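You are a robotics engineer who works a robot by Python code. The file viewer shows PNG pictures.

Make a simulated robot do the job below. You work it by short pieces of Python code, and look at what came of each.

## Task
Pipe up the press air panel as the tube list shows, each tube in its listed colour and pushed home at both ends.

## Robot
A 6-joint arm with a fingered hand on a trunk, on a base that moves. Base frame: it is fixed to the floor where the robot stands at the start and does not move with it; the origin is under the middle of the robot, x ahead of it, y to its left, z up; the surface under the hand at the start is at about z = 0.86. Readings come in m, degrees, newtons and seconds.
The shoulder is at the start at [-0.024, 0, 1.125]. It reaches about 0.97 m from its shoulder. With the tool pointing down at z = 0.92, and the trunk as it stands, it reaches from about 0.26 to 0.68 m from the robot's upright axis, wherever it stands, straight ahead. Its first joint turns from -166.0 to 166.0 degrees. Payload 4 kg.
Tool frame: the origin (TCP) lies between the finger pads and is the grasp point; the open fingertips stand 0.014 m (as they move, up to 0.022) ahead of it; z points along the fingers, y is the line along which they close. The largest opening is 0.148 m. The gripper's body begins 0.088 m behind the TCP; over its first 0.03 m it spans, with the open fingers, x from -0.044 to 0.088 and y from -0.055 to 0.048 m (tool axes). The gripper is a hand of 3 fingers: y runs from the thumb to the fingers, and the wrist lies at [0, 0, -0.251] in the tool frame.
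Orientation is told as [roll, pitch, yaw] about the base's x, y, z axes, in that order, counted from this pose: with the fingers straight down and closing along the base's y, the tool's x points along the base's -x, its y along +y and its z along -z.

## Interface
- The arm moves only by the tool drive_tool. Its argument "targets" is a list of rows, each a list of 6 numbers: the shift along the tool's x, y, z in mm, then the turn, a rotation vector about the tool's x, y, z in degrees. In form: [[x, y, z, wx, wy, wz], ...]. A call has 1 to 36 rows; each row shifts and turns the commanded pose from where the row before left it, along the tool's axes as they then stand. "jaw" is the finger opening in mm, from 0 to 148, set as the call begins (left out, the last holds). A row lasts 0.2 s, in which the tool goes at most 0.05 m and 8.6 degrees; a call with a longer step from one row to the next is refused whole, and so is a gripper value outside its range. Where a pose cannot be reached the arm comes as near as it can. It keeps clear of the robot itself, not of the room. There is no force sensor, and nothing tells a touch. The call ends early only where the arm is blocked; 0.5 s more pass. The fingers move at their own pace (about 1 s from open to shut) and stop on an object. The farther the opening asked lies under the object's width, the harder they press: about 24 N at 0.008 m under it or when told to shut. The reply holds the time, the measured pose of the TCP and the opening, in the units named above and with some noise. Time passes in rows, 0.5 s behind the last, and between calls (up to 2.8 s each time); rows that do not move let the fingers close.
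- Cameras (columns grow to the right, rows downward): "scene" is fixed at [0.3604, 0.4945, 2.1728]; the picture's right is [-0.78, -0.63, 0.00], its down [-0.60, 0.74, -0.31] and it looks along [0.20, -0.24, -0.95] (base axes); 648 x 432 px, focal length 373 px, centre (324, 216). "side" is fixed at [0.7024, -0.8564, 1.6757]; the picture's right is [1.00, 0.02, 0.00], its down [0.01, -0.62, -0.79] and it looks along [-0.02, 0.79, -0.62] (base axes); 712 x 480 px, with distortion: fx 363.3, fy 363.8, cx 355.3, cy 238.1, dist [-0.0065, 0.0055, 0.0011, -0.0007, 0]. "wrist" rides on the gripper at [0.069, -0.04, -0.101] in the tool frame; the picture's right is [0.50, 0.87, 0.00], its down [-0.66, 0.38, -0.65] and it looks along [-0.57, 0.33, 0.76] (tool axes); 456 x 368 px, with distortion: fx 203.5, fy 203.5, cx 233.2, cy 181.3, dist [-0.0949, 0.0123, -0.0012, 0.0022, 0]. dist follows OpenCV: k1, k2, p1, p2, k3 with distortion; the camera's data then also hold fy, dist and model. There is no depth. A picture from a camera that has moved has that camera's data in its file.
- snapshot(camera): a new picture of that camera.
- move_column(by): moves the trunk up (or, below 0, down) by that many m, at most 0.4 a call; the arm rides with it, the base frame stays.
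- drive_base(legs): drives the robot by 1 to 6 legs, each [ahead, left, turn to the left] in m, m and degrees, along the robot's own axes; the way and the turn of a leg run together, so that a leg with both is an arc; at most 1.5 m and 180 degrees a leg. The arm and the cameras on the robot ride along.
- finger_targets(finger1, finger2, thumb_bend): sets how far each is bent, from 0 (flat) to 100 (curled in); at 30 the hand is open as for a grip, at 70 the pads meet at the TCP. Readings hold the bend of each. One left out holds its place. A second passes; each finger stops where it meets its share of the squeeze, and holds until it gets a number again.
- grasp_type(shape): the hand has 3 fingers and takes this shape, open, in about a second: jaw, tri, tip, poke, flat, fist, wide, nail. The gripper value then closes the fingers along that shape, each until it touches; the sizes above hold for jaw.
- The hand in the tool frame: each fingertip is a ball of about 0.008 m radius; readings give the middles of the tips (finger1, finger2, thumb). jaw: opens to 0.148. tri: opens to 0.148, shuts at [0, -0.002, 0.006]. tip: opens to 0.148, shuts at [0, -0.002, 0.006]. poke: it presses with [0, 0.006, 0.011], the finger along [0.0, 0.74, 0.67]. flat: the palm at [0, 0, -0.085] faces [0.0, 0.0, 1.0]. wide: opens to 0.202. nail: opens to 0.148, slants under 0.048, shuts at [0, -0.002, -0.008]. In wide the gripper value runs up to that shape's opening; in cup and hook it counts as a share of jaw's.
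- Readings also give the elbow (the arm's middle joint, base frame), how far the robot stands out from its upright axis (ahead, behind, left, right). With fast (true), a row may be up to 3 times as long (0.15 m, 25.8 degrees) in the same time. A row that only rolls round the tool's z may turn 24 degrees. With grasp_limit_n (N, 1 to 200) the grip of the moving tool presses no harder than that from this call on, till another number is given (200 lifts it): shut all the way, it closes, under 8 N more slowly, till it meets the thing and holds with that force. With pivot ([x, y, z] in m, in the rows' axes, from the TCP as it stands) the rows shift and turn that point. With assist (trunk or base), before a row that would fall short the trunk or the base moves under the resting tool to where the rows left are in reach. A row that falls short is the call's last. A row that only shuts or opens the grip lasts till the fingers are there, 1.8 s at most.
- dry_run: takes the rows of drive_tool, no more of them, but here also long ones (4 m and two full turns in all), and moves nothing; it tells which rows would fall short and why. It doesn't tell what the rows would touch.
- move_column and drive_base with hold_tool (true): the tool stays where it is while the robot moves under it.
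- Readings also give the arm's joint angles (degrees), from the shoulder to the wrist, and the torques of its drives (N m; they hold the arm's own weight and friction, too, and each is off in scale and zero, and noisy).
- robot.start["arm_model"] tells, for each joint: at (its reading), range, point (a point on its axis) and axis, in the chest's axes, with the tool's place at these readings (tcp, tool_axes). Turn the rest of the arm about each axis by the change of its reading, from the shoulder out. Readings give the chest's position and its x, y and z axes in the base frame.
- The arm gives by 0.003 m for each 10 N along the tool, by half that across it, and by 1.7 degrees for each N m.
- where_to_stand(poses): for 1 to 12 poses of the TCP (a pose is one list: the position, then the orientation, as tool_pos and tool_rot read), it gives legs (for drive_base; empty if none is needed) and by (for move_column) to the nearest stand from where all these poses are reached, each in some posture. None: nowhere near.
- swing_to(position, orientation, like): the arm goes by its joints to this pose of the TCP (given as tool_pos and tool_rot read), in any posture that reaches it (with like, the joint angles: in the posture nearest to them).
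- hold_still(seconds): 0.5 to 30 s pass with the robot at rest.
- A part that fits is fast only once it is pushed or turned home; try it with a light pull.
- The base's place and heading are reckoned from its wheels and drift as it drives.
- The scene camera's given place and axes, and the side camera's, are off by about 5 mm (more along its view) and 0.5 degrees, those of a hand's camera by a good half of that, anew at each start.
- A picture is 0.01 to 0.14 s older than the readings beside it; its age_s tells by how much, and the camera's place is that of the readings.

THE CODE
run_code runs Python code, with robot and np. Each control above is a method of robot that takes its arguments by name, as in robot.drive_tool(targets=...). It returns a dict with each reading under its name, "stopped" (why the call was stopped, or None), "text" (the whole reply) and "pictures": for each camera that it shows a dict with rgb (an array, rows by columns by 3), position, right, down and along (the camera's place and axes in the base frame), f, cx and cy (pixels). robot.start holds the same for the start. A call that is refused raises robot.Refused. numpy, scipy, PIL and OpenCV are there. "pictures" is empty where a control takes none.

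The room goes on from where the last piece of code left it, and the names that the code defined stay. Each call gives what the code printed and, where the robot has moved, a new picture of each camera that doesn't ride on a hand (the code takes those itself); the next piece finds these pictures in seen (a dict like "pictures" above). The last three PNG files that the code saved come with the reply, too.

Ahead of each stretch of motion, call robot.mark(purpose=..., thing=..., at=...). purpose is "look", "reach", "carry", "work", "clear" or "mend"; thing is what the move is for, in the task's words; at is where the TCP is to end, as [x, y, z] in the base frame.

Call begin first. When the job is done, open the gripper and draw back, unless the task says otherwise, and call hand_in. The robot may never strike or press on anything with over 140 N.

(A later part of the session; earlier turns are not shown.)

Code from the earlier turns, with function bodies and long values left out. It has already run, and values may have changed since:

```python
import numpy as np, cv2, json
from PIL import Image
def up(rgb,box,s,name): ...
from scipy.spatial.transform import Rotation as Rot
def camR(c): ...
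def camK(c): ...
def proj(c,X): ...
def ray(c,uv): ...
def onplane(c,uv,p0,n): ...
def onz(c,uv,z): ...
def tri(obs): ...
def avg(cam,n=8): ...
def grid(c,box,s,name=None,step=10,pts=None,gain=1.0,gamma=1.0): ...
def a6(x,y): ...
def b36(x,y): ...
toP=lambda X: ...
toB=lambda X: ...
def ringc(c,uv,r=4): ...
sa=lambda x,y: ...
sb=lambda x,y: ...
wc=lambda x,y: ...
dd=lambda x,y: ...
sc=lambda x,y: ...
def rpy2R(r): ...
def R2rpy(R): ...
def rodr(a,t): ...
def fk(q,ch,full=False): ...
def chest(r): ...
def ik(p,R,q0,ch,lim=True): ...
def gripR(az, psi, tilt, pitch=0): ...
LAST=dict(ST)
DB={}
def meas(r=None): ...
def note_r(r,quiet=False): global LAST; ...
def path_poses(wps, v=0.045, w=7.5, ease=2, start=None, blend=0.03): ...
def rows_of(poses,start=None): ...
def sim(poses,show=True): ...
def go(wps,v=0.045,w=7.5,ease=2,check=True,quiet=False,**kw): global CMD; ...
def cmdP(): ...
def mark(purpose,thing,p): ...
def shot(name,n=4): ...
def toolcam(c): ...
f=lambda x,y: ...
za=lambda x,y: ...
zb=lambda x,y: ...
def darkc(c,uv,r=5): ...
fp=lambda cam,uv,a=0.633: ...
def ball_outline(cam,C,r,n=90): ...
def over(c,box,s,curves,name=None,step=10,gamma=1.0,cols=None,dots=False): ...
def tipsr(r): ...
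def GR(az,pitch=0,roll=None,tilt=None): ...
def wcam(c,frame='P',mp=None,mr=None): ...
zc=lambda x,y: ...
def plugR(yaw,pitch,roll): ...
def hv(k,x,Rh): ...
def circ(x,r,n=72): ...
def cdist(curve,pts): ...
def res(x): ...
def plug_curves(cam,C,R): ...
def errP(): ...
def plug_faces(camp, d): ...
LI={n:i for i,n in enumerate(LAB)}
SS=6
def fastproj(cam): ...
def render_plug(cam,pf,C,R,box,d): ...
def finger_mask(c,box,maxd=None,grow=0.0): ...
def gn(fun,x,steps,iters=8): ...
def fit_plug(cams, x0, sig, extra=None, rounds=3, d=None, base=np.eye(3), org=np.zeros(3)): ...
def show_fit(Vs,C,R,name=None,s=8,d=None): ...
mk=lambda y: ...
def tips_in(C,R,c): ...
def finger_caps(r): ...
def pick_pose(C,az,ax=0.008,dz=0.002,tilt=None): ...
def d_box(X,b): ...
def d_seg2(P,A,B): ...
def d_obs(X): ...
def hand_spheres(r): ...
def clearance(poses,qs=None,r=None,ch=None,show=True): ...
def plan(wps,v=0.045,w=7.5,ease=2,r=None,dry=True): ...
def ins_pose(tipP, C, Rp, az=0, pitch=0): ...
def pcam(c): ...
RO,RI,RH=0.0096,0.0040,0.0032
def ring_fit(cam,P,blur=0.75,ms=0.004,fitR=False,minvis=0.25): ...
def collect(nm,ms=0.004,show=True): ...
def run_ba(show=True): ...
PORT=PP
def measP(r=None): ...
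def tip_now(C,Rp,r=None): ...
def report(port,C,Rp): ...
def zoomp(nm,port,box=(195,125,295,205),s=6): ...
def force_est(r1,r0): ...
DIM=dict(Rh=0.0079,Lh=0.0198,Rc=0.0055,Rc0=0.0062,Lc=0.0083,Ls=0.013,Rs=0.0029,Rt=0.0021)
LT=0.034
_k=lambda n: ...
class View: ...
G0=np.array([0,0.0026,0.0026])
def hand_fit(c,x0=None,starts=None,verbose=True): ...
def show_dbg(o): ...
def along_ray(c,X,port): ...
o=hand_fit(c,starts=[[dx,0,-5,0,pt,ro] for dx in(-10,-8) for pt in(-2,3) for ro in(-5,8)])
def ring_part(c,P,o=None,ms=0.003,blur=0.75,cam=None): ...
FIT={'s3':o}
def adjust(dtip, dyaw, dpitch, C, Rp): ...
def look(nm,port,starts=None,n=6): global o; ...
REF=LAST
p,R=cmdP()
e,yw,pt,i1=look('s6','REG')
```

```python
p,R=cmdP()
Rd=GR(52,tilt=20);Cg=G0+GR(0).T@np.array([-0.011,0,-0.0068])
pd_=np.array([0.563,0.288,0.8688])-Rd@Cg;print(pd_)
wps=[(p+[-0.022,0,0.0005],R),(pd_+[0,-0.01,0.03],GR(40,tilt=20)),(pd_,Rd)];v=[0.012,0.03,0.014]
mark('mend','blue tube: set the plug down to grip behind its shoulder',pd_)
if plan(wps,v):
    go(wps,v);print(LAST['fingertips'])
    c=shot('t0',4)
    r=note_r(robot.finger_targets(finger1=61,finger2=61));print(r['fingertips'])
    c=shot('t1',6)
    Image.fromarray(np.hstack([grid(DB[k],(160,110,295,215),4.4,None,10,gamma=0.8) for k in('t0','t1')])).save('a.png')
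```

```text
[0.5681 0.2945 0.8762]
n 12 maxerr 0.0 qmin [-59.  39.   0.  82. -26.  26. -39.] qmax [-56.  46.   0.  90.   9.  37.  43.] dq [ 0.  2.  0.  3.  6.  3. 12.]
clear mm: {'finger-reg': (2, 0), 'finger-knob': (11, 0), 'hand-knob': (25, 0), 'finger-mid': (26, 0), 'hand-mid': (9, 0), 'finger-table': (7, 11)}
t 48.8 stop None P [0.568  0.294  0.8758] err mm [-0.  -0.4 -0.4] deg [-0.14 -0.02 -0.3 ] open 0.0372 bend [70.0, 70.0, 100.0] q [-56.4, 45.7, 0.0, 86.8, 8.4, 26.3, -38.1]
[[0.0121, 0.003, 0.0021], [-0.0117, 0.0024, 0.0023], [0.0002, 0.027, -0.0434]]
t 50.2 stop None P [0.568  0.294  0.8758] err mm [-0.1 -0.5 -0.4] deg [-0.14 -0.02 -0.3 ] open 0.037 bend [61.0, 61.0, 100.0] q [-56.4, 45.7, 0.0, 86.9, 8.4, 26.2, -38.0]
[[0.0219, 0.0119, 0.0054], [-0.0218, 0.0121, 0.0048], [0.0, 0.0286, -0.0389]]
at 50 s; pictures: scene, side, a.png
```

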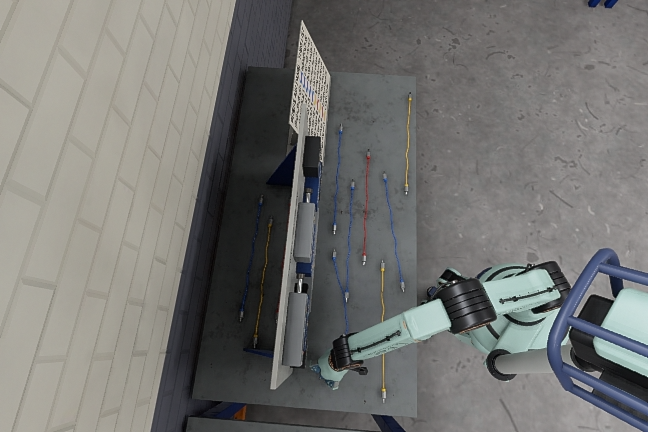

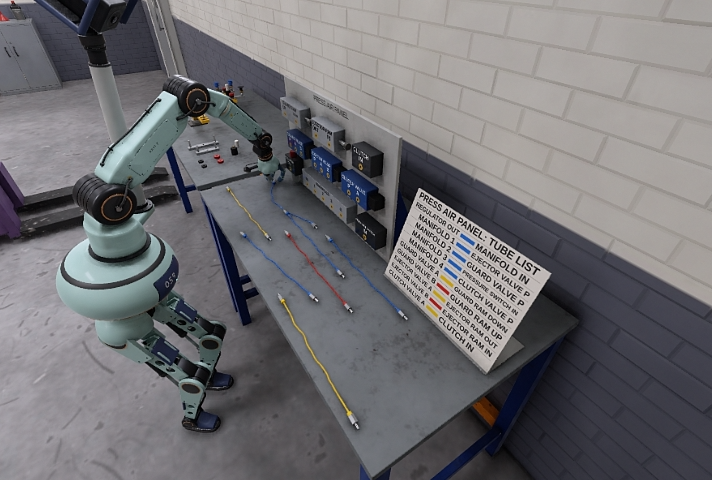

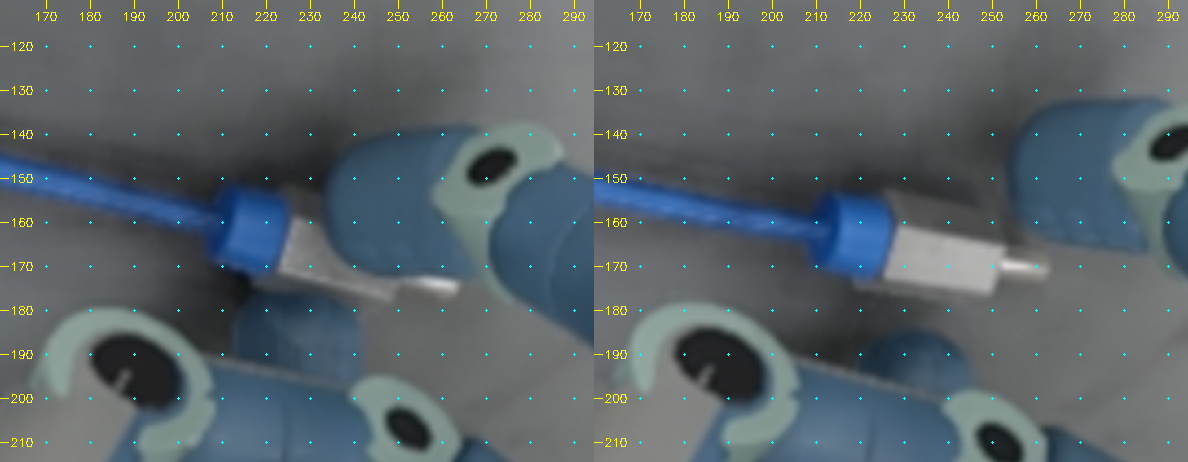

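```python
def lie_fit(c,x0,sig=(5,5,.3,15,1.5,30),rolls=(0,20,-20),verbose=True):
    cw=wcam(c);b=min((fit_plug([cw],np.r_[x0[:5],x0[5]+ro],sig) for ro in rolls),key=lambda t:t[1])
    if verbose:print('lie',np.round(b[0],1),'cost %.2f'%b[1])
    return b
x,c_,Vs,(C,R)=lie_fit(DB['t1'],[563,288,868,55,0,0]);print(tips_in(C,plugR(x[3],0,0),DB['t1']).tolist())
C[2]=0.868
pp,Rp=pick_pose(C,x[3],ax=-0.0023,dz=0.0003)
mark('mend','blue tube, left plug: grip behind the shoulder',pp)
go([(pp-errP(),Rp)],v=0.008,w=4,ease=1);c=shot('u1',4);x,c_,Vs,(C,R)=lie_fit(c,x,rolls=(0,));print(tips_in(C,plugR(x[3],0,0),c).tolist());REF=LAST
r=note_r(robot.finger_targets(finger1=85,finger2=85));print(r['fingertips'],force_est(r,REF))
c=shot('u2',4)
mark('carry','blue tube, first plug to REGULATOR OUT',[0.585,0.238,0.947])
p,R=cmdP()
r=go([(p+[-0.008,-0.008,0.030],R)],v=0.016);print(r['fingertips'],r['opening'])
c=shot('u3',6)
Image.fromarray(np.hstack([grid(DB[k],(195,115,300,220),4,None,0,gamma=0.7)[:419] for k in('u1','u2','u3')])).save('a.png')
```

```text
lie [565.2 290.  867.8  52.9  -0.7   1.3] cost 0.21
[[18.3, 21.8, 7.0], [17.4, -21.9, 7.7], [18.5, -0.0, 54.3]]
t 51.5 stop None P [0.5564 0.28   0.8706] err mm [-1.1 -0.2  0.3] deg [-0.36  0.02  0.02] open 0.0369 bend [61.0, 61.0, 100.0] q [-54.1, 43.5, 0.0, 94.3, 23.8, 18.7, -56.1]
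lie [565.6 289.9 867.4  54.2   0.6   1. ] cost 0.19
[[0.1, 23.3, 3.2], [0.4, -20.6, 3.0], [-3.7, 1.6, 50.5]]
t 52.6 stop None P [0.5563 0.2803 0.8708] err mm [-1.2  0.1  0.5] deg [-0.36  0.02  0.02] open 0.0344 bend [71.0, 71.0, 100.0] q [-54.2, 43.5, 0.0, 94.3, 23.7, 18.7, -56.0]
[[0.0113, 0.0021, 0.0006], [-0.0095, 0.0018, 0.0004], [0.0, 0.0279, -0.0407]] [ 0.5752  0.4844 -1.2756]
t 54.0 stop None P [0.5479 0.2719 0.9023] err mm [-1.6 -0.3  2. ] deg [0.06 0.08 0.02] open 0.0346 bend [71.0, 71.0, 100.0] q [-53.8, 38.8, 0.0, 97.3, 23.7, 20.3, -55.9]
[[0.0113, 0.0021, 0.0006], [-0.0095, 0.0018, 0.0004], [0.0008, 0.0271, -0.0412]] 0.0346
at 54 s; pictures: scene, side, a.png
```

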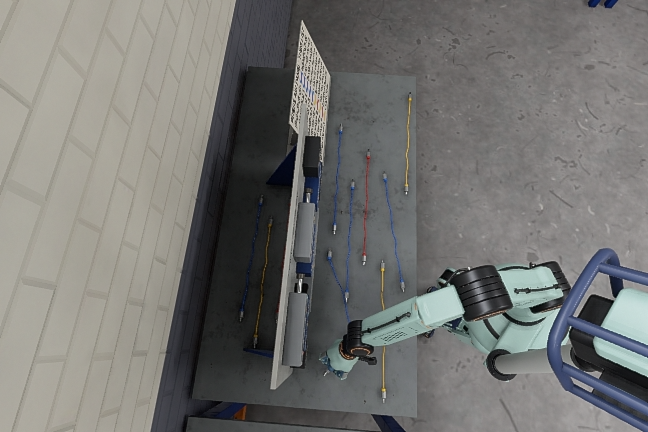

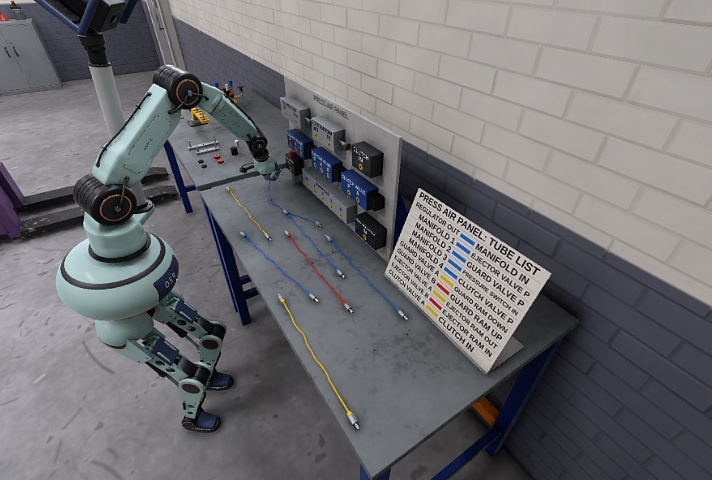

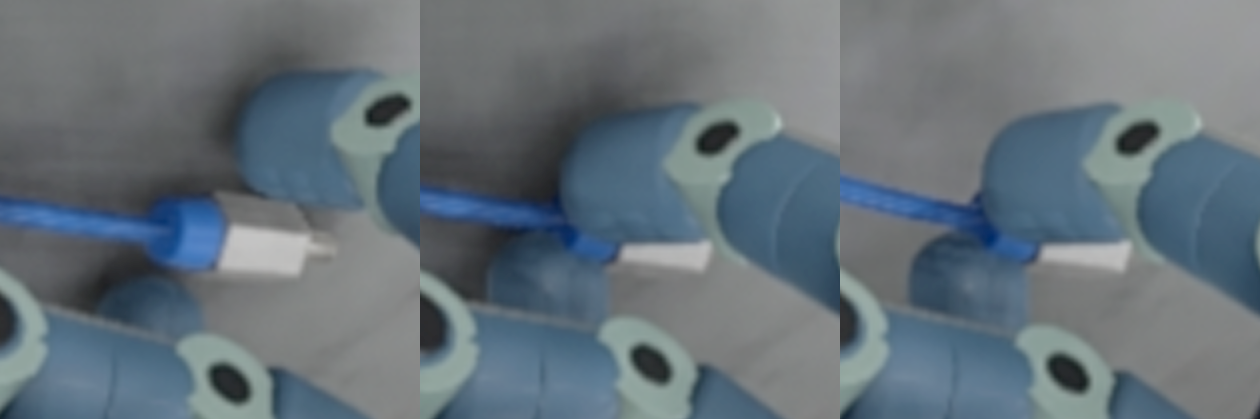

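```python
def finger_tint(I):
    R_,G_,B_=I[...,0],I[...,1],I[...,2]
    return ((np.maximum(B_,G_)-R_)>np.maximum(9,0.16*I.max(2)))&~((B_-G_)>np.maximum(0.36*B_,16))
def View_init(s,cam,C,R,d=None,pad=7,blur=0.75,fingers=True):
    s.cam=cam;s.pf=fastproj(cam);s.blur=blur;d=d or DIM
    F=plug_faces(R.T@(cam['position']-C),d);uv=s.pf(np.vstack([f[1] for f in F])@R.T+C)
    H,Wd=cam['rgb'].shape[:2]
    lo=np.maximum(np.floor(uv.min(0)).astype(int)-pad,0);hi=np.minimum(np.ceil(uv.max(0)).astype(int)+pad,[Wd,H])
    s.box=(lo[0],lo[1],hi[0]-lo[0],hi[1]-lo[1]);img=cam['rgb'][lo[1]:hi[1],lo[0]:hi[0]]
    A=render_plug(cam,s.pf,C,R,s.box,d);sil=(A[...,0]<0.9).astype(np.uint8)
    hole=cv2.dilate(sil,_k(2));use=cv2.dilate(sil,_k(3))>0
    use&=cv2.dilate(((A[...,LI['tr']]+A[...,LI['tf']])>0).astype(np.uint8),_k(2))==0
    s.img=img.astype(np.float32)
    if fingers and 'r' in cam:
        fm=finger_mask(cam,s.box,np.linalg.norm(C-cam['position'])-0.001).astype(np.uint8)
        m=cv2.morphologyEx(((cv2.dilate(fm,_k(6))>0)&finger_tint(s.img)).astype(np.uint8),cv2.MORPH_OPEN,_k(2))
        m=cv2.dilate(cv2.morphologyEx(m,cv2.MORPH_CLOSE,_k(2)),_k(1))|cv2.erode(fm,_k(4));use&=m==0;hole=hole|m
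    s.bg=cv2.inpaint(np.ascontiguousarray(img),hole,2,cv2.INPAINT_NS).astype(np.float32);s.use=use
View.__init__=View_init
G0=np.array([0,0.002,0.0006])
def hand_fit(c,x0=None,starts=None,verbose=True,axp=(-4,2.0),hp=(3,1.5)):
    t=wcam(c,'T');tips=np.array(c['r']['fingertips']);G=(tips[0]+tips[1])/2;B=GR(0).T
    g=(G-G0)@B*1e3;out=[]
    def extra(C,R):
        v=(G*[0.5,1,1]-C)@R*1e3
        return np.array([v[1]/0.5*3,np.degrees(np.arcsin(R[0,0]))/3*3,(v[2]-hp[0])/hp[1]*3,(v[0]-axp[0])/axp[1]*3])
    for s_ in (starts or ([x0] if x0 is not None else [[g[0]+ax,0,g[2]-3,0,pt,ro] for ax in(2.5,5) for pt in(-3,3) for ro in(-10,0,10)])):
        x,c_,Vs,(C,R)=fit_plug([t],s_,[8,3,8,20,30,60],extra=extra,rounds=3,base=B,org=G0);out.append((c_,x,Vs,C,R))
    out.sort(key=lambda o:o[0])
    if verbose:
        for o in out[:verbose*3]:print(round(o[0],3),np.round(o[1],1),'tip',np.round((o[3]+o[4][:,0]*LT-G0)@B*1e3,1),'pinch at',np.round((G-o[3])@o[4]*1e3,1))
    return out[0]
p,Rr=measP(DB['u1']['r']);print('before the pinch',(Rr.T@(C-p)-G0)@GR(0).T*1e3)
o2=hand_fit(DB['u2'],verbose=2);o=hand_fit(DB['u3'],verbose=2)
Image.fromarray(np.hstack([show_fit(*o2[2:]),show_fit(*o[2:]),show_dbg(o)])).save('a.png')
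```

```text
before the pinch [11.42   -1.3561 -3.4439]
0.216 [ 5.5  0.2 -3.  -0.2  1.9 -4.4] tip [39.5  0.1 -1.8] pinch at [-5.5  0.4  3.3]
0.216 [ 5.7  0.3 -3.1  0.4  2.4 -3.2] tip [39.6  0.6 -1.7] pinch at [-5.6  0.4  3.4]
0.217 [ 5.4  0.4 -2.8 -0.   2.2 -4.2] tip [39.3  0.4 -1.5] pinch at [-5.3  0.2  3.1]
0.218 [ 5.6  0.2 -3.1 -0.3  1.9 -4.3] tip [39.5  0.  -1.9] pinch at [-5.5  0.4  3.4]
0.218 [ 5.6  0.3 -3.1  0.2  2.8 -4.6] tip [39.6  0.4 -1.4] pinch at [-5.5  0.3  3.4]
0.219 [ 5.8  0.4 -3.2  0.9  3.1 -2.5] tip [39.8  0.9 -1.4] pinch at [-5.7  0.5  3.6]
0.258 [ 6.3  0.7 -3.4  0.2  3.2 -0. ] tip [40.2  0.8 -1.5] pinch at [-6.2  0.2  3.8]
0.26 [ 6.3  0.6 -3.3  1.2  5.1 -2.3] tip [40.2  1.2 -0.3] pinch at [-6.1  0.3  3.9]
0.268 [ 6.3  0.7 -3.2  2.1  5.8 -1.7] tip [40.1  2.   0.3] pinch at [-6.   0.3  3.9]
0.281 [ 6.2  0.9 -3.1  3.3  6.7 -0.7] tip [39.9  2.9  0.9] pinch at [-5.9  0.3  3.8]
0.289 [ 6.3  0.2 -3.   2.3  6.6 -6.7] tip [40.   1.5  1. ] pinch at [-5.9  0.5  3.8]
0.295 [ 6.3  0.  -3.   2.4  6.6 -8.3] tip [40.   1.5  0.9] pinch at [-6.   0.6  3.9]
at 54 s; pictures: a.png
```

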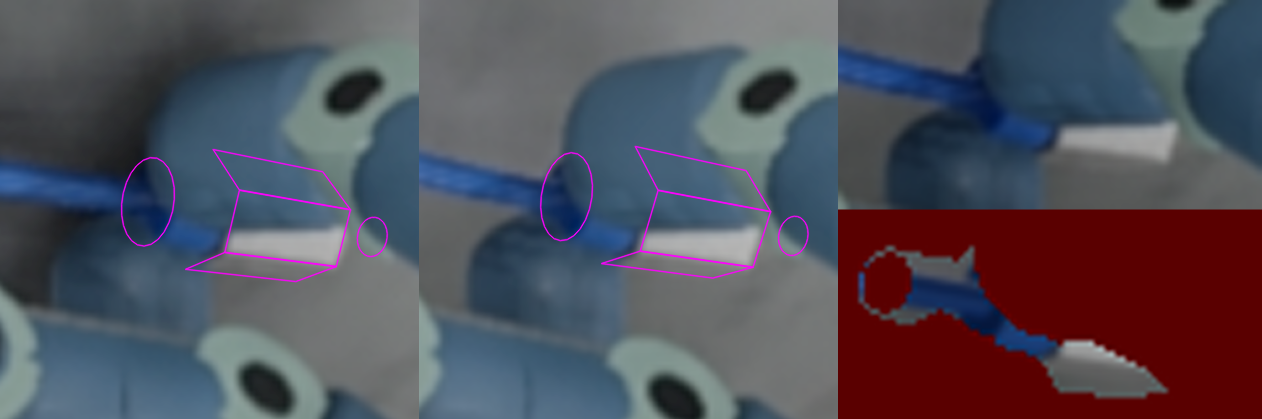

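```python
def View_init(s,cam,C,R,d=None,pad=7,blur=0.75,fingers=True):
    s.cam=cam;s.pf=fastproj(cam);s.blur=blur;d=d or DIM
    F=plug_faces(R.T@(cam['position']-C),d);uv=s.pf(np.vstack([f[1] for f in F])@R.T+C)
    H,Wd=cam['rgb'].shape[:2]
    lo=np.maximum(np.floor(uv.min(0)).astype(int)-pad,0);hi=np.minimum(np.ceil(uv.max(0)).astype(int)+pad,[Wd,H])
    s.box=(lo[0],lo[1],hi[0]-lo[0],hi[1]-lo[1]);img=cam['rgb'][lo[1]:hi[1],lo[0]:hi[0]]
    A=render_plug(cam,s.pf,C,R,s.box,d);sil=(A[...,0]<0.9).astype(np.uint8)
    hole=cv2.dilate(sil,_k(1));use=cv2.dilate(sil,_k(3))>0
    use&=cv2.dilate(((A[...,LI['tr']]+A[...,LI['tf']])>0).astype(np.uint8),_k(2))==0
    s.img=img.astype(np.float32)
    if fingers and 'r' in cam:
        fm=finger_mask(cam,s.box,np.linalg.norm(C-cam['position'])-0.001).astype(np.uint8)
        I=s.img;green=((I[...,1]-I[...,0])>np.maximum(6,0.07*I[...,1]))&(I[...,1]>=I[...,2]-2)
        m=cv2.morphologyEx(((cv2.dilate(fm,_k(6))>0)&(finger_tint(I)|green)).astype(np.uint8),cv2.MORPH_OPEN,_k(2))
        m=cv2.dilate(m,_k(1))|cv2.erode(fm,_k(7));use&=m==0;hole=hole|m
    if not fingers or not m.any() or (m.sum()<30): hole=cv2.dilate(sil,_k(2))
    s.bg=cv2.inpaint(np.ascontiguousarray(img),hole,2,cv2.INPAINT_NS).astype(np.float32);s.use=use
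View.__init__=View_init
o=hand_fit(DB['u3'],verbose=2);i0=show_dbg(o)
HC,HR=o[3],o[4]
pi_,Ri=ins_pose(PORT['REG']-[0.007,0,0],HC,HR);print(pi_)
e0=np.array([-0.0008,-0.0005,0.0006])
wps=[(np.array([0.548,0.255,0.93]),GR(25)),(pi_-e0-[0.016,0,0],Ri),(pi_-e0,Ri)];v=[0.04,0.04,0.012]
def look(nm,port,starts=None,n=6,**kw):
    global o
    c=shot(nm,n);x=o[1]
    o=hand_fit(c,starts=starts or [x+[dx,0,0,0,0,0] for dx in(2,0,-2,-4.5,-7)],verbose=0,**kw);FIT[nm]=o
    f_=ring_part(c,PORT[port],o);t,yw,pt=tip_now(o[3],o[4]);G=np.mean(LAST['fingertips'][:2],0)
    if f_['area']<8:f_['P']=PORT[port]
    print(nm,'fit %.2f'%o[0],np.round(o[1],1),'pinch',np.round((G-o[3])@o[4]*1e3,1),'| ring',np.round(f_['x'],1),'area %d'%f_['area'],'| tip-ring',np.round((t-f_['P'])*1e3,1),'yaw %.1f pitch %.1f'%(yw,pt),'tips',np.round(np.array(LAST['fingertips'][:2])*1e3,1).tolist())
    cw=wcam(c);tl=wcam(c,'T');F=plug_faces(o[4].T@(tl['position']-o[3]),DIM);pf=fastproj(tl)
    cv=[pf(np.vstack([Pn,Pn[:1]])@o[4].T+o[3]) for n_,Pn in F if (n_[0]=='h' and n_!='hr') or n_=='cr']+[pf(circ(LT-0.001,0.003,20)@o[4].T+o[3])]
    im=over(cw,(205,144,300,202),6.3,cv+[proj(cw,f_['P']+circ(0,RO,40)),proj(cw,f_['P']+circ(0,RH,20))],None,0,gamma=0.6,cols=[(255,0,255)]*len(cv)+[(0,255,0)]*2)
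    return t-f_['P'],yw,pt,im
if plan(wps,v):
    go(wps,v);e,yw,pt,i1=look('v1','REG');REF=LAST
    Image.fromarray(np.hstack([i1,i0[:i1.shape[0]]])).save('a.png');grid(DB['v1'],(130,100,400,330),3,'b.png',20)
```

```text
0.236 [ 6.5  0.3 -3.5 -0.4  3.4 -2.4] tip [40.4  0.1 -1.5] pinch at [-6.3  0.4  4. ]
0.24 [ 6.2  0.7 -3.2  1.   4.2 -0.4] tip [40.1  1.3 -0.7] pinch at [-6.   0.3  3.8]
0.24 [ 6.6  0.3 -3.7  0.1  3.8 -2. ] tip [40.5  0.3 -1.5] pinch at [-6.4  0.5  4.2]
0.253 [  3.9  -0.7  -1.2  -1.5   2.2 -22.3] tip [37.8 -1.6  0.1] pinch at [-3.9  0.8  1.9]
0.254 [  3.3  -0.5  -1.   -2.6   1.3 -23.4] tip [37.3 -2.  -0.2] pinch at [-3.5  0.7  1.5]
0.256 [ 6.2  0.  -3.1  0.9  4.3 -7.2] tip [40.1  0.6 -0.5] pinch at [-6.   0.5  3.7]
[0.5826 0.2384 0.946 ]
n 11 maxerr 0.0 qmin [-60.  34.   0.  91. -31.  15. -53.] qmax [-54.  39.   0. 102.  22.  31.  47.] dq [ 1.  1.  0.  3. 13.  4. 20.]
clear mm: {}
t 56.6 stop None P [0.5824 0.2383 0.9447] err mm [-0.9 -0.6 -0.7] deg [-0.32 -0.05  0.04] open 0.0342 bend [71.0, 71.0, 100.0] q [-59.2, 37.4, 0.0, 90.7, -29.8, 31.2, 46.4]
v1 fit 0.22 [ 5.8  1.  -3.1  1.   3.8  5.8] pinch [-5.8  0.2  4. ] | ring [0. 0.] area 0 | tip-ring [-6.5  1.4 -0.6] yaw 1.4 pitch 0.4 tips [[10.9, 2.3, -0.2], [-9.5, 1.8, 0.4]]
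at 57 s; pictures: scene, side, a.png, b.png
```

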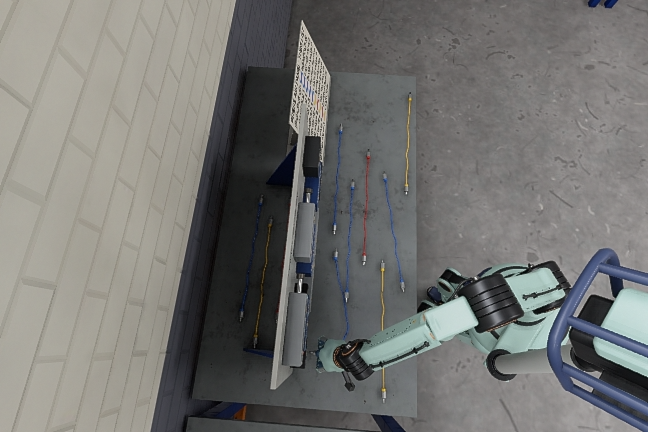

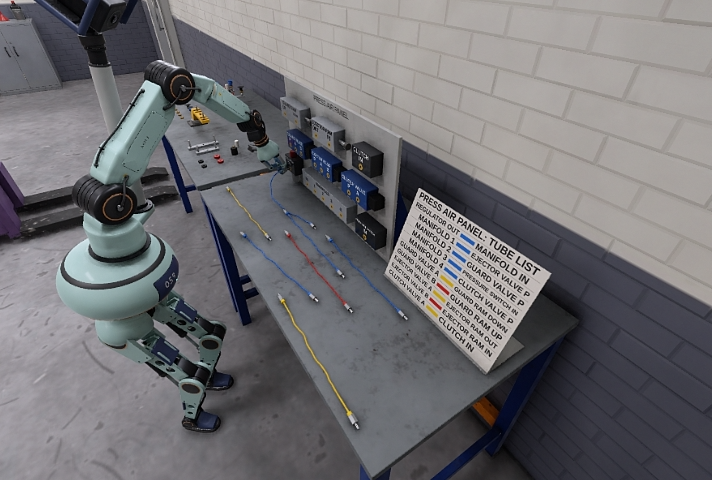

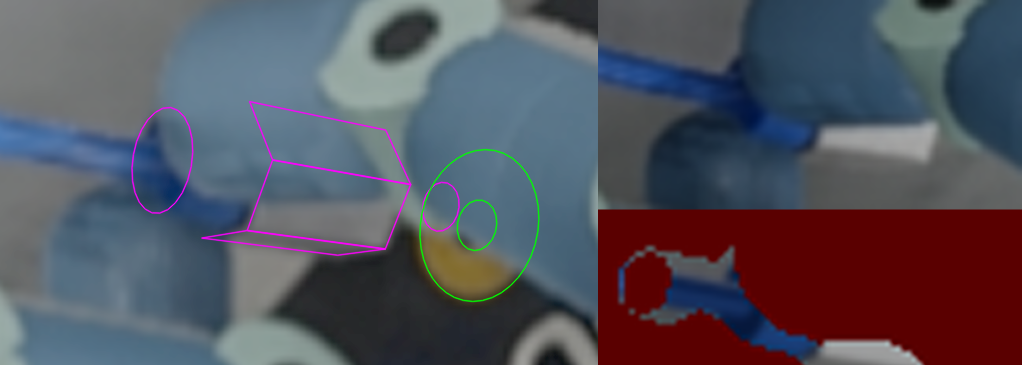

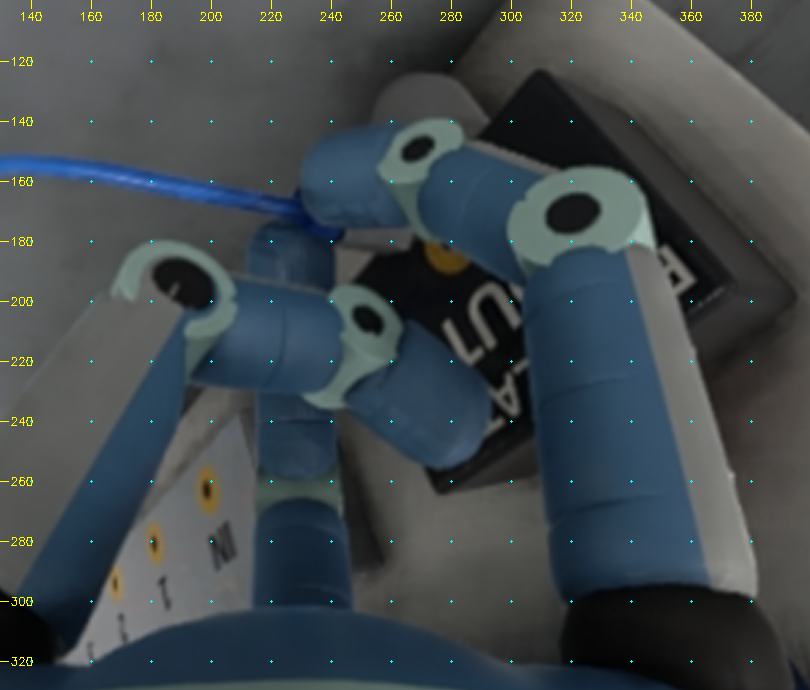

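```python
import inspect
def ring_part(c,P,o=None,ms=0.003,blur=0.75,cam=None):
    cam=cam or wcam(c);pf=fastproj(cam);H,Wd=cam['rgb'].shape[:2]
    uo=pf(P+circ(0,RO+ms+0.001,40));lo=np.maximum(np.floor(uo.min(0)).astype(int)-2,1);hi=np.minimum(np.ceil(uo.max(0)).astype(int)+2,[Wd-1,H-1])
    img=cam['rgb'][lo[1]:hi[1],lo[0]:hi[0]].astype(np.float32);box=(lo[0],lo[1],*(hi-lo));h,w=img.shape[:2]
    blue=abs(P[2]-1.062)<0.02
    fm=finger_mask(cam,(box[0]-9,box[1]-9,w+18,h+18),None).astype(np.uint8);fo=cv2.dilate(fm,_k(8))[9:-9,9:-9]>0;fi=cv2.erode(fm,_k(9))[9:-9,9:-9]>0
    I=img;green=((I[...,1]-I[...,0])>np.maximum(4,0.05*I[...,1]))&(I[...,1]>=I[...,2]-2)&(I[...,1]>40)
    tint=(finger_tint(I)&(I[...,2]>40))|green
    use=~(cv2.dilate((tint&fo).astype(np.uint8),_k(1))>0)&~fi
    if o is not None:
        t=wcam(c,'T');use&=cv2.dilate((render_plug(t,fastproj(t),o[3],o[4],box,DIM)[...,0]<0.7).astype(np.uint8),_k(1))==0
    y=(img[...,0]+img[...,1])/2-img[...,2];Y=np.dstack([np.maximum(y,0) if blue else y,img[...,0]*(0.0 if blue else 0.3)])
    def A_(x):
        L=np.zeros((h*SS,w*SS),np.uint8);Pc=P+[0,x[0]*1e-3,x[1]*1e-3]
        for rad,l in((RO,1),(RI,2)):cv2.fillPoly(L,[np.round(((pf(Pc+circ(0,rad,48))-lo+.5)*SS-.5)*16).astype(np.int32)],l,cv2.LINE_8,4)
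        return cv2.GaussianBlur(np.dstack([cv2.resize((L==l).astype(np.float32),(w,h),interpolation=cv2.INTER_AREA) for l in range(3)]),(0,0),blur)
    def fun(x,ret=False):
        M=A_(x)[use];Yu=Y[use];col=np.linalg.solve(M.T@M+1e-2*np.eye(3),M.T@Yu)
        if ret:return col,M[:,1].sum()
        r=(Yu-M@col)/2.5;return np.r_[(r/np.sqrt(np.sqrt(1+r*r/2))).ravel(),np.array(x)/1.0]
    g=np.linspace(-ms,ms,7)*1e3
    _,i,j=min((np.sum(fun(np.array([i,j]))**2),i,j) for i in g for j in g)
    x,c_,r=gn(fun,[i,j],[.2,.2]);col,ar=fun(x,True)
    return dict(x=x,area=ar,con=col[1,0]-col[0,0],P=P+[0,x[0]*1e-3,x[1]*1e-3])
f_=ring_part(DB['v1'],PORT['REG'],o);print(f_)
cw=wcam(DB['v1'])
for k in('M_IN','M1','M2'):
    g_=ring_fit(cw,PORT[k]);print(k,g_ and np.round(g_['uv']-proj(cw,PORT[k])[0],2))
d=np.array([0.7,-0.9])-np.clip(f_['x'],-1,1)*0.7;print('offset',d)
mark('work','blue tube: push plug into REGULATOR OUT',cmdP()[0]+[0.022,0,0])
p,R=cmdP()
go([(p+np.r_[0.003,-d*1e-3],R),(p+np.r_[0.014,-d*1e-3],R)],v=0.004,ease=1);print('F',force_est(LAST,REF))
e,yw,pt,i1=look('v2','REG')
Image.fromarray(i1).save('a.png')
```

```text
{'x': array([ 0.0471, -0.4267]), 'area': np.float32(28.061356), 'con': np.float64(48.03978176129451), 'P': array([0.6307, 0.2388, 0.9418])}
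M_IN [-0.04 -0.01]
M1 None
M2 None
offset [ 0.667  -0.6013]
t 58.0 stop None P [0.594  0.2382 0.9478] err mm [-3.3 -0.   1.8] deg [-0.22  0.15 -0.06] open 0.0348 bend [71.0, 71.0, 100.0] q [-58.6, 38.7, 0.0, 87.7, -28.1, 32.5, 44.0]
F [3.9903 0.0349 0.5464]
v2 fit 0.22 [ 4.2  0.6 -3.6  2.1  3.6  1.9] pinch [-5.9 -0.2  3.8] | ring [0.2 0.5] area 22 | tip-ring [3.4 1.3 1.4] yaw 2.4 pitch 0.0 tips [[10.4, 0.0, 0.0], [-10.2, 0.4, 0.1]]
at 58 s; pictures: scene, side, a.png
```

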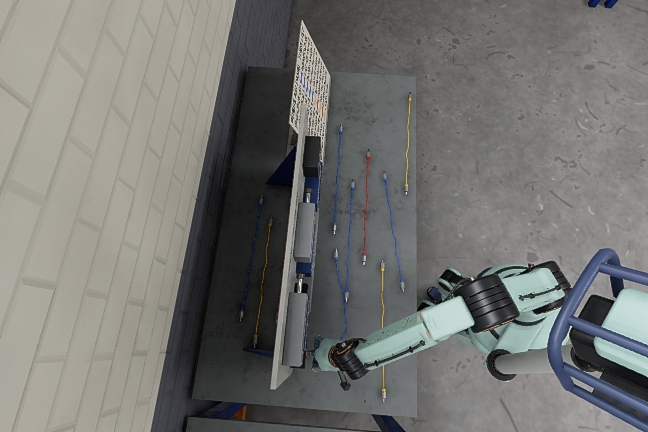

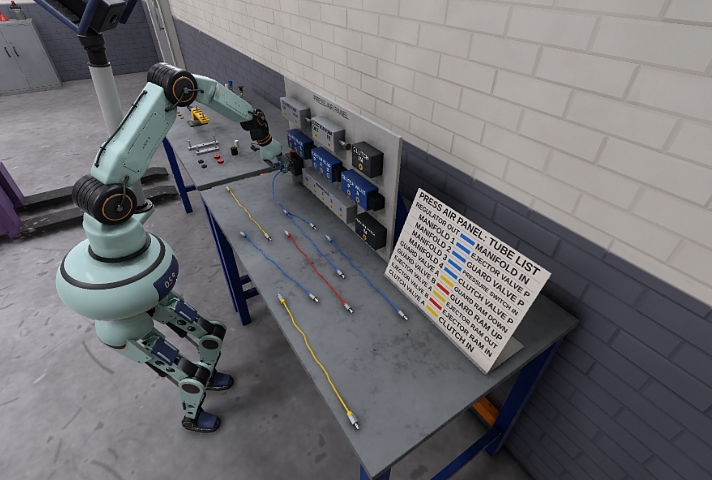

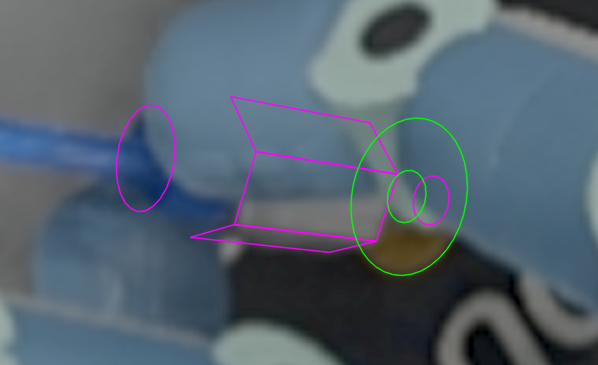

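```python
p,R=cmdP()
go([(p+[0.008,-0.0004,-0.0012],R)],v=0.004,ease=1);print('F',force_est(LAST,REF))
e,yw,pt,i1=look('v3','REG')
Image.fromarray(i1).save('a.png')
```

```text
t 59.1 stop None P [0.6012 0.2366 0.9454] err mm [-4.2 -1.3  0.6] deg [-0.12  0.05  0.04] open 0.0354 bend [72.0, 72.0, 100.0] q [-58.3, 39.5, 0.0, 86.2, -27.4, 33.1, 42.8]
F [ 7.4549 -0.8682 -0.143 ]
v3 fit 0.26 [ 2.3  0.6 -3.8  1.4  3.7  1. ] pinch [-6.2  0.2  4.2] | ring [0.1 0. ] area 23 | tip-ring [ 8.6 -0.5 -0.6] yaw 1.8 pitch 0.2 tips [[11.2, -2.6, -1.3], [-10.1, -1.0, -0.9]]
at 59 s; pictures: scene, side, a.png
```

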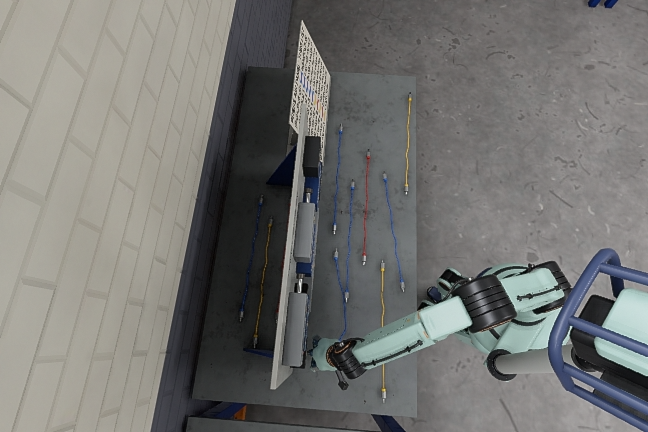

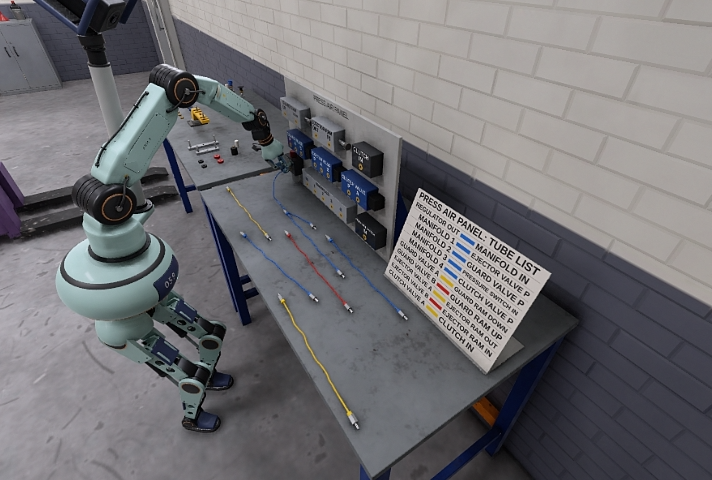

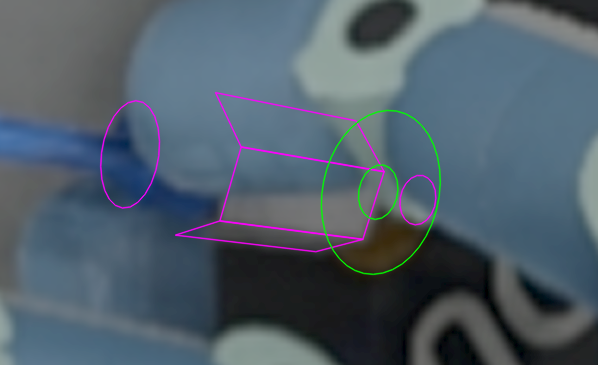

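```python
p,R=cmdP()
go([(p+[0.009,0.0003,-0.0002],R)],v=0.004,ease=1);print('F',force_est(LAST,REF))
e,yw,pt,i1=look('v4','REG',axp=(-6,1.5))
Image.fromarray(i1).save('a.png')
```

```text
t 60.3 stop None P [0.6107 0.2384 0.9459] err mm [-3.7  0.2  1.3] deg [-0.32  0.05  0.04] open 0.0354 bend [73.0, 73.0, 100.0] q [-58.0, 40.6, 0.0, 84.1, -26.4, 33.9, 41.5]
F [10.3921 -1.0708 -0.3812]
v4 fit 0.25 [-0.6  0.3 -4.8 -1.2  1.   0.6] pinch [-5.8 -0.2  4.5] | ring [2.3 0.9] area 28 | tip-ring [15.1 -2.9 -3.3] yaw -0.8 pitch -2.5 tips [[10.4, -4.4, -1.5], [-10.0, -3.8, -2.0]]
at 61 s; pictures: scene, side, a.png
```

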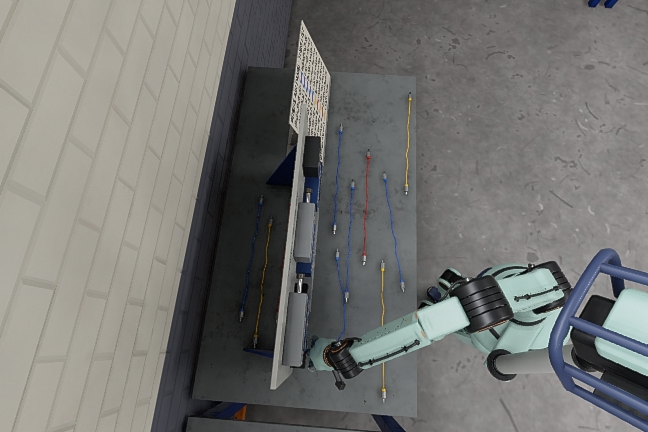

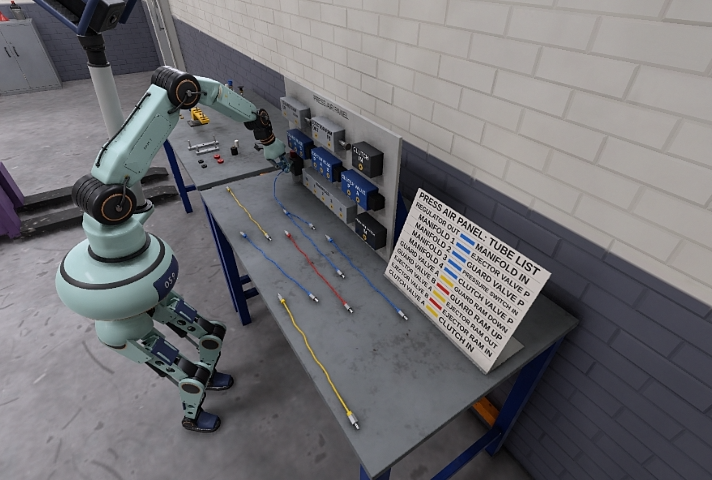

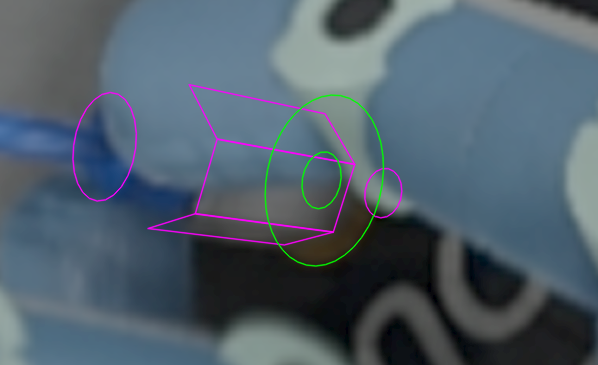

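```python
p,R=cmdP()
go([(p+[0.004,0,0],R)],v=0.004,ease=1);print('F',force_est(LAST,REF))
e,yw,pt,i1=look('v5','REG',axp=(-6,1.5))
p,R=cmdP()
go([(p+[-0.016,0,0],R)],v=0.008,ease=1);print('F',force_est(LAST,REF))
e,yw,pt,i2=look('v6','REG',axp=(-6,1.5),starts=[o[1]+[dx,0,dz,0,0,0] for dx in(6,8,10,12) for dz in(0,2)])
Image.fromarray(np.hstack([i1,i2])).save('a.png')
```

```text
t 62.0 stop None P [0.6118 0.2381 0.9461] err mm [-6.6 -0.1  1.5] deg [-0.22  0.15 -0.06] open 0.0349 bend [73.0, 73.0, 100.0] q [-57.9, 41.0, 0.0, 83.3, -26.0, 34.3, 41.0]
F [15.7073 -1.1683 -0.5094]
v5 fit 0.22 [-2.6  0.4 -4.5  0.3  3.2  0.5] pinch [-5.3  0.2  4.6] | ring [0.9 0.5] area 24 | tip-ring [14.3 -0.8 -1. ] yaw 0.6 pitch -0.4 tips [[11.0, -6.2, -2.5], [-10.0, -4.8, -2.8]]
t 62.9 stop None P [0.6026 0.2376 0.946 ] err mm [ 0.2 -0.5  1.4] deg [-0.12 -0.15 -0.16] open 0.0357 bend [71.0, 71.0, 100.0] q [-58.3, 39.5, 0.0, 86.4, -27.7, 32.7, 43.2]
F [-3.6405 -1.8458  1.7016]
v6 fit 0.24 [ 5.7  0.3 -4.1 -0.3  1.9  0. ] pinch [-6.4  0.2  4.7] | ring [0.3 0.5] area 32 | tip-ring [13.5 -1.2 -1.8] yaw -0.1 pitch -1.4 tips [[10.6, 1.2, 0.0], [-9.7, 1.7, -0.3]]
at 63 s; pictures: scene, side, a.png
```

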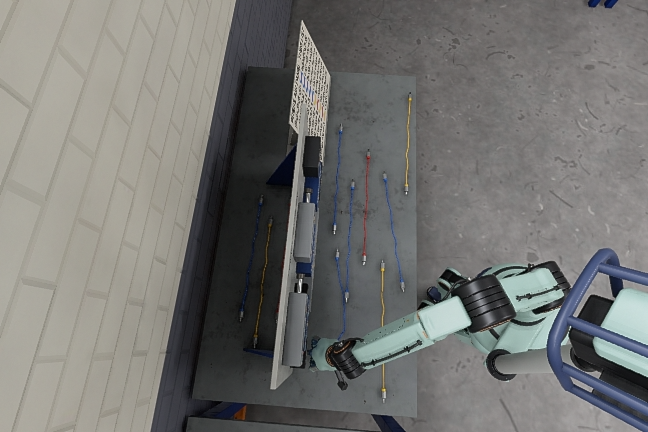

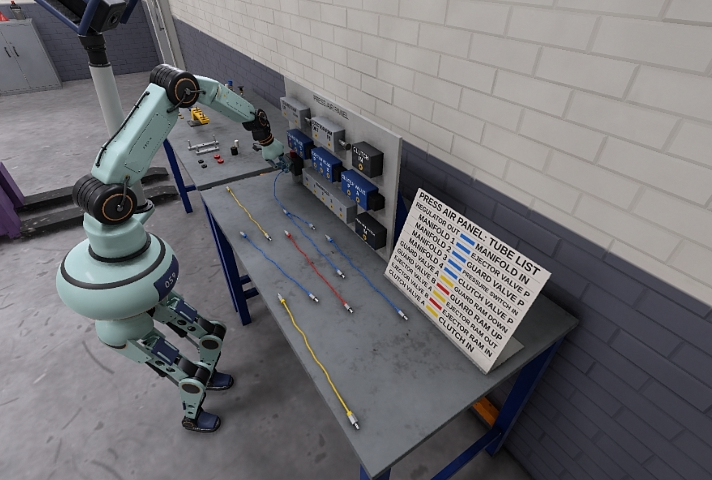

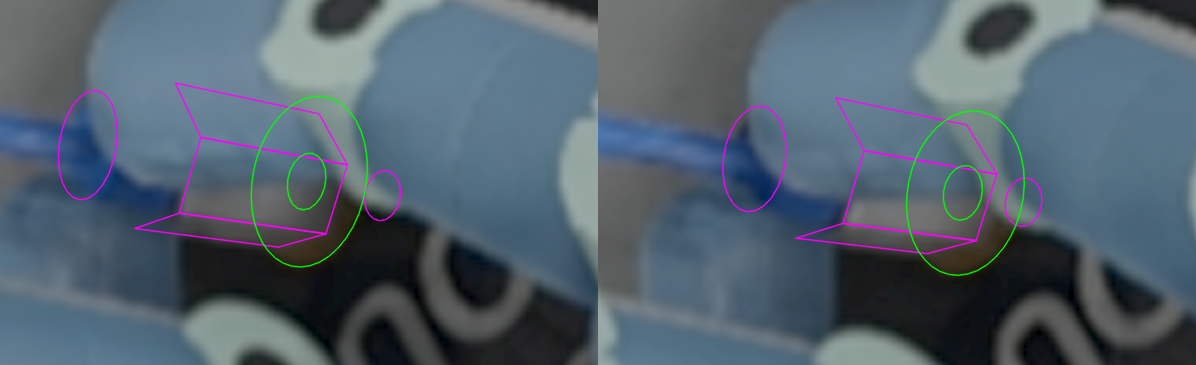

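```python
p,R=cmdP()
go([(p+[-0.004,0,-0.0006],R)],v=0.008,ease=1);print('F',force_est(LAST,REF))
e,yw,pt,i1=look('v7','REG',axp=(-6,1.5),starts=[o[1]+[dx,0,0,0,0,0] for dx in(0,2,4)])
mark('clear','blue tube at REGULATOR OUT',cmdP()[0])
r=note_r(robot.finger_targets(finger1=59,finger2=59))
def seat_check(nm,port,n=6):
    c=shot(nm,n);cw=wcam(c);f_=ring_part(c,PORT[port],None) if False else None
    P0=PORT[port]*1e3
    b=min((fit_plug([cw],[P0[0]-19.8+da,P0[1],P0[2],0,0,ro],[6,1,1,2,2,40]) for da in(0,-3) for ro in(0,20,-20)),key=lambda t:t[1])
    x=b[0];t=wcam(c,'T');p,R=measP();oo=(0,0,0,R.T@(b[3][0]-p),R.T@b[3][1]);f_=ring_part(c,PORT[port],oo)
    # slide the plug along the view ray onto the seen ring's axis
    v=b[3][0]-cw['position'];v/=np.linalg.norm(v);d=(b[3][0]-f_['P'])*1e3;s_=-(d[1:]@v[1:])/(v[1:]@v[1:]);gap=-(d[0]+s_*v[0])-19.8
    print(port,'seat: fit %.2f'%b[1],np.round(x-np.r_[P0,0,0,0],1),'ring',np.round(f_['x'],1),'area %d'%f_['area'],'gap to face %.1f mm'%gap)
    u=proj(cw,PORT[port]-[0.012,0,0])[0];F=plug_faces(b[3][1].T@(cw['position']-b[3][0]),DIM);pf=fastproj(cw)
    cv=[pf(np.vstack([Pn,Pn[:1]])@b[3][1].T+b[3][0]) for n_,Pn in F if (n_[0]=='h' and n_!='hr') or n_=='cr']
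    return gap,np.hstack([over(cw,(u[0]-32,u[1]-25,u[0]+32,u[1]+25),7.3,cv+[proj(cw,f_['P']+circ(0,RO,40))],None,0,gamma=0.6,cols=[(255,0,255)]*len(cv)+[(0,255,0)])[:360,:460],grid(cw,(u[0]-32,u[1]-25,u[0]+32,u[1]+25),7.3,None,0,gamma=0.6)[:360,:460]])
gap,i2=seat_check('v8','REG')
Image.fromarray(i1).save('a.png');Image.fromarray(i2).save('b.png')
```

```text
t 63.4 stop None P [0.5989 0.2375 0.9444] err mm [ 0.5 -0.6  0.4] deg [-0.12 -0.15 -0.06] open 0.0344 bend [71.0, 71.0, 100.0] q [-58.4, 39.1, 0.0, 87.2, -28.2, 32.2, 43.9]
F [-6.2781 -1.097   0.3963]
v7 fit 0.30 [ 8.   0.5 -3.4  0.1  3.1  0.1] pinch [-6.9 -0.   5. ] | ring [-0.3 -1.2] area 30 | tip-ring [12.1 -0.2 -0.4] yaw 0.4 pitch -0.2 tips [[10.9, 3.5, -0.5], [-10.1, 3.0, 0.1]]
t 64.7 stop None P [0.5972 0.2379 0.9455] err mm [-1.2 -0.3  1.5] deg [-0.22 -0.05 -0.06] open 0.0371 bend [59.0, 59.0, 100.0] q [-58.5, 39.0, 0.0, 87.5, -28.2, 32.3, 43.9]
REG seat: fit 0.28 [-20.   -1.   -1.2  -2.2  -3.   -0.1] ring [0.9 1.5] area 113 gap to face 2.9 mm
at 65 s; pictures: scene, side, a.png, b.png
```

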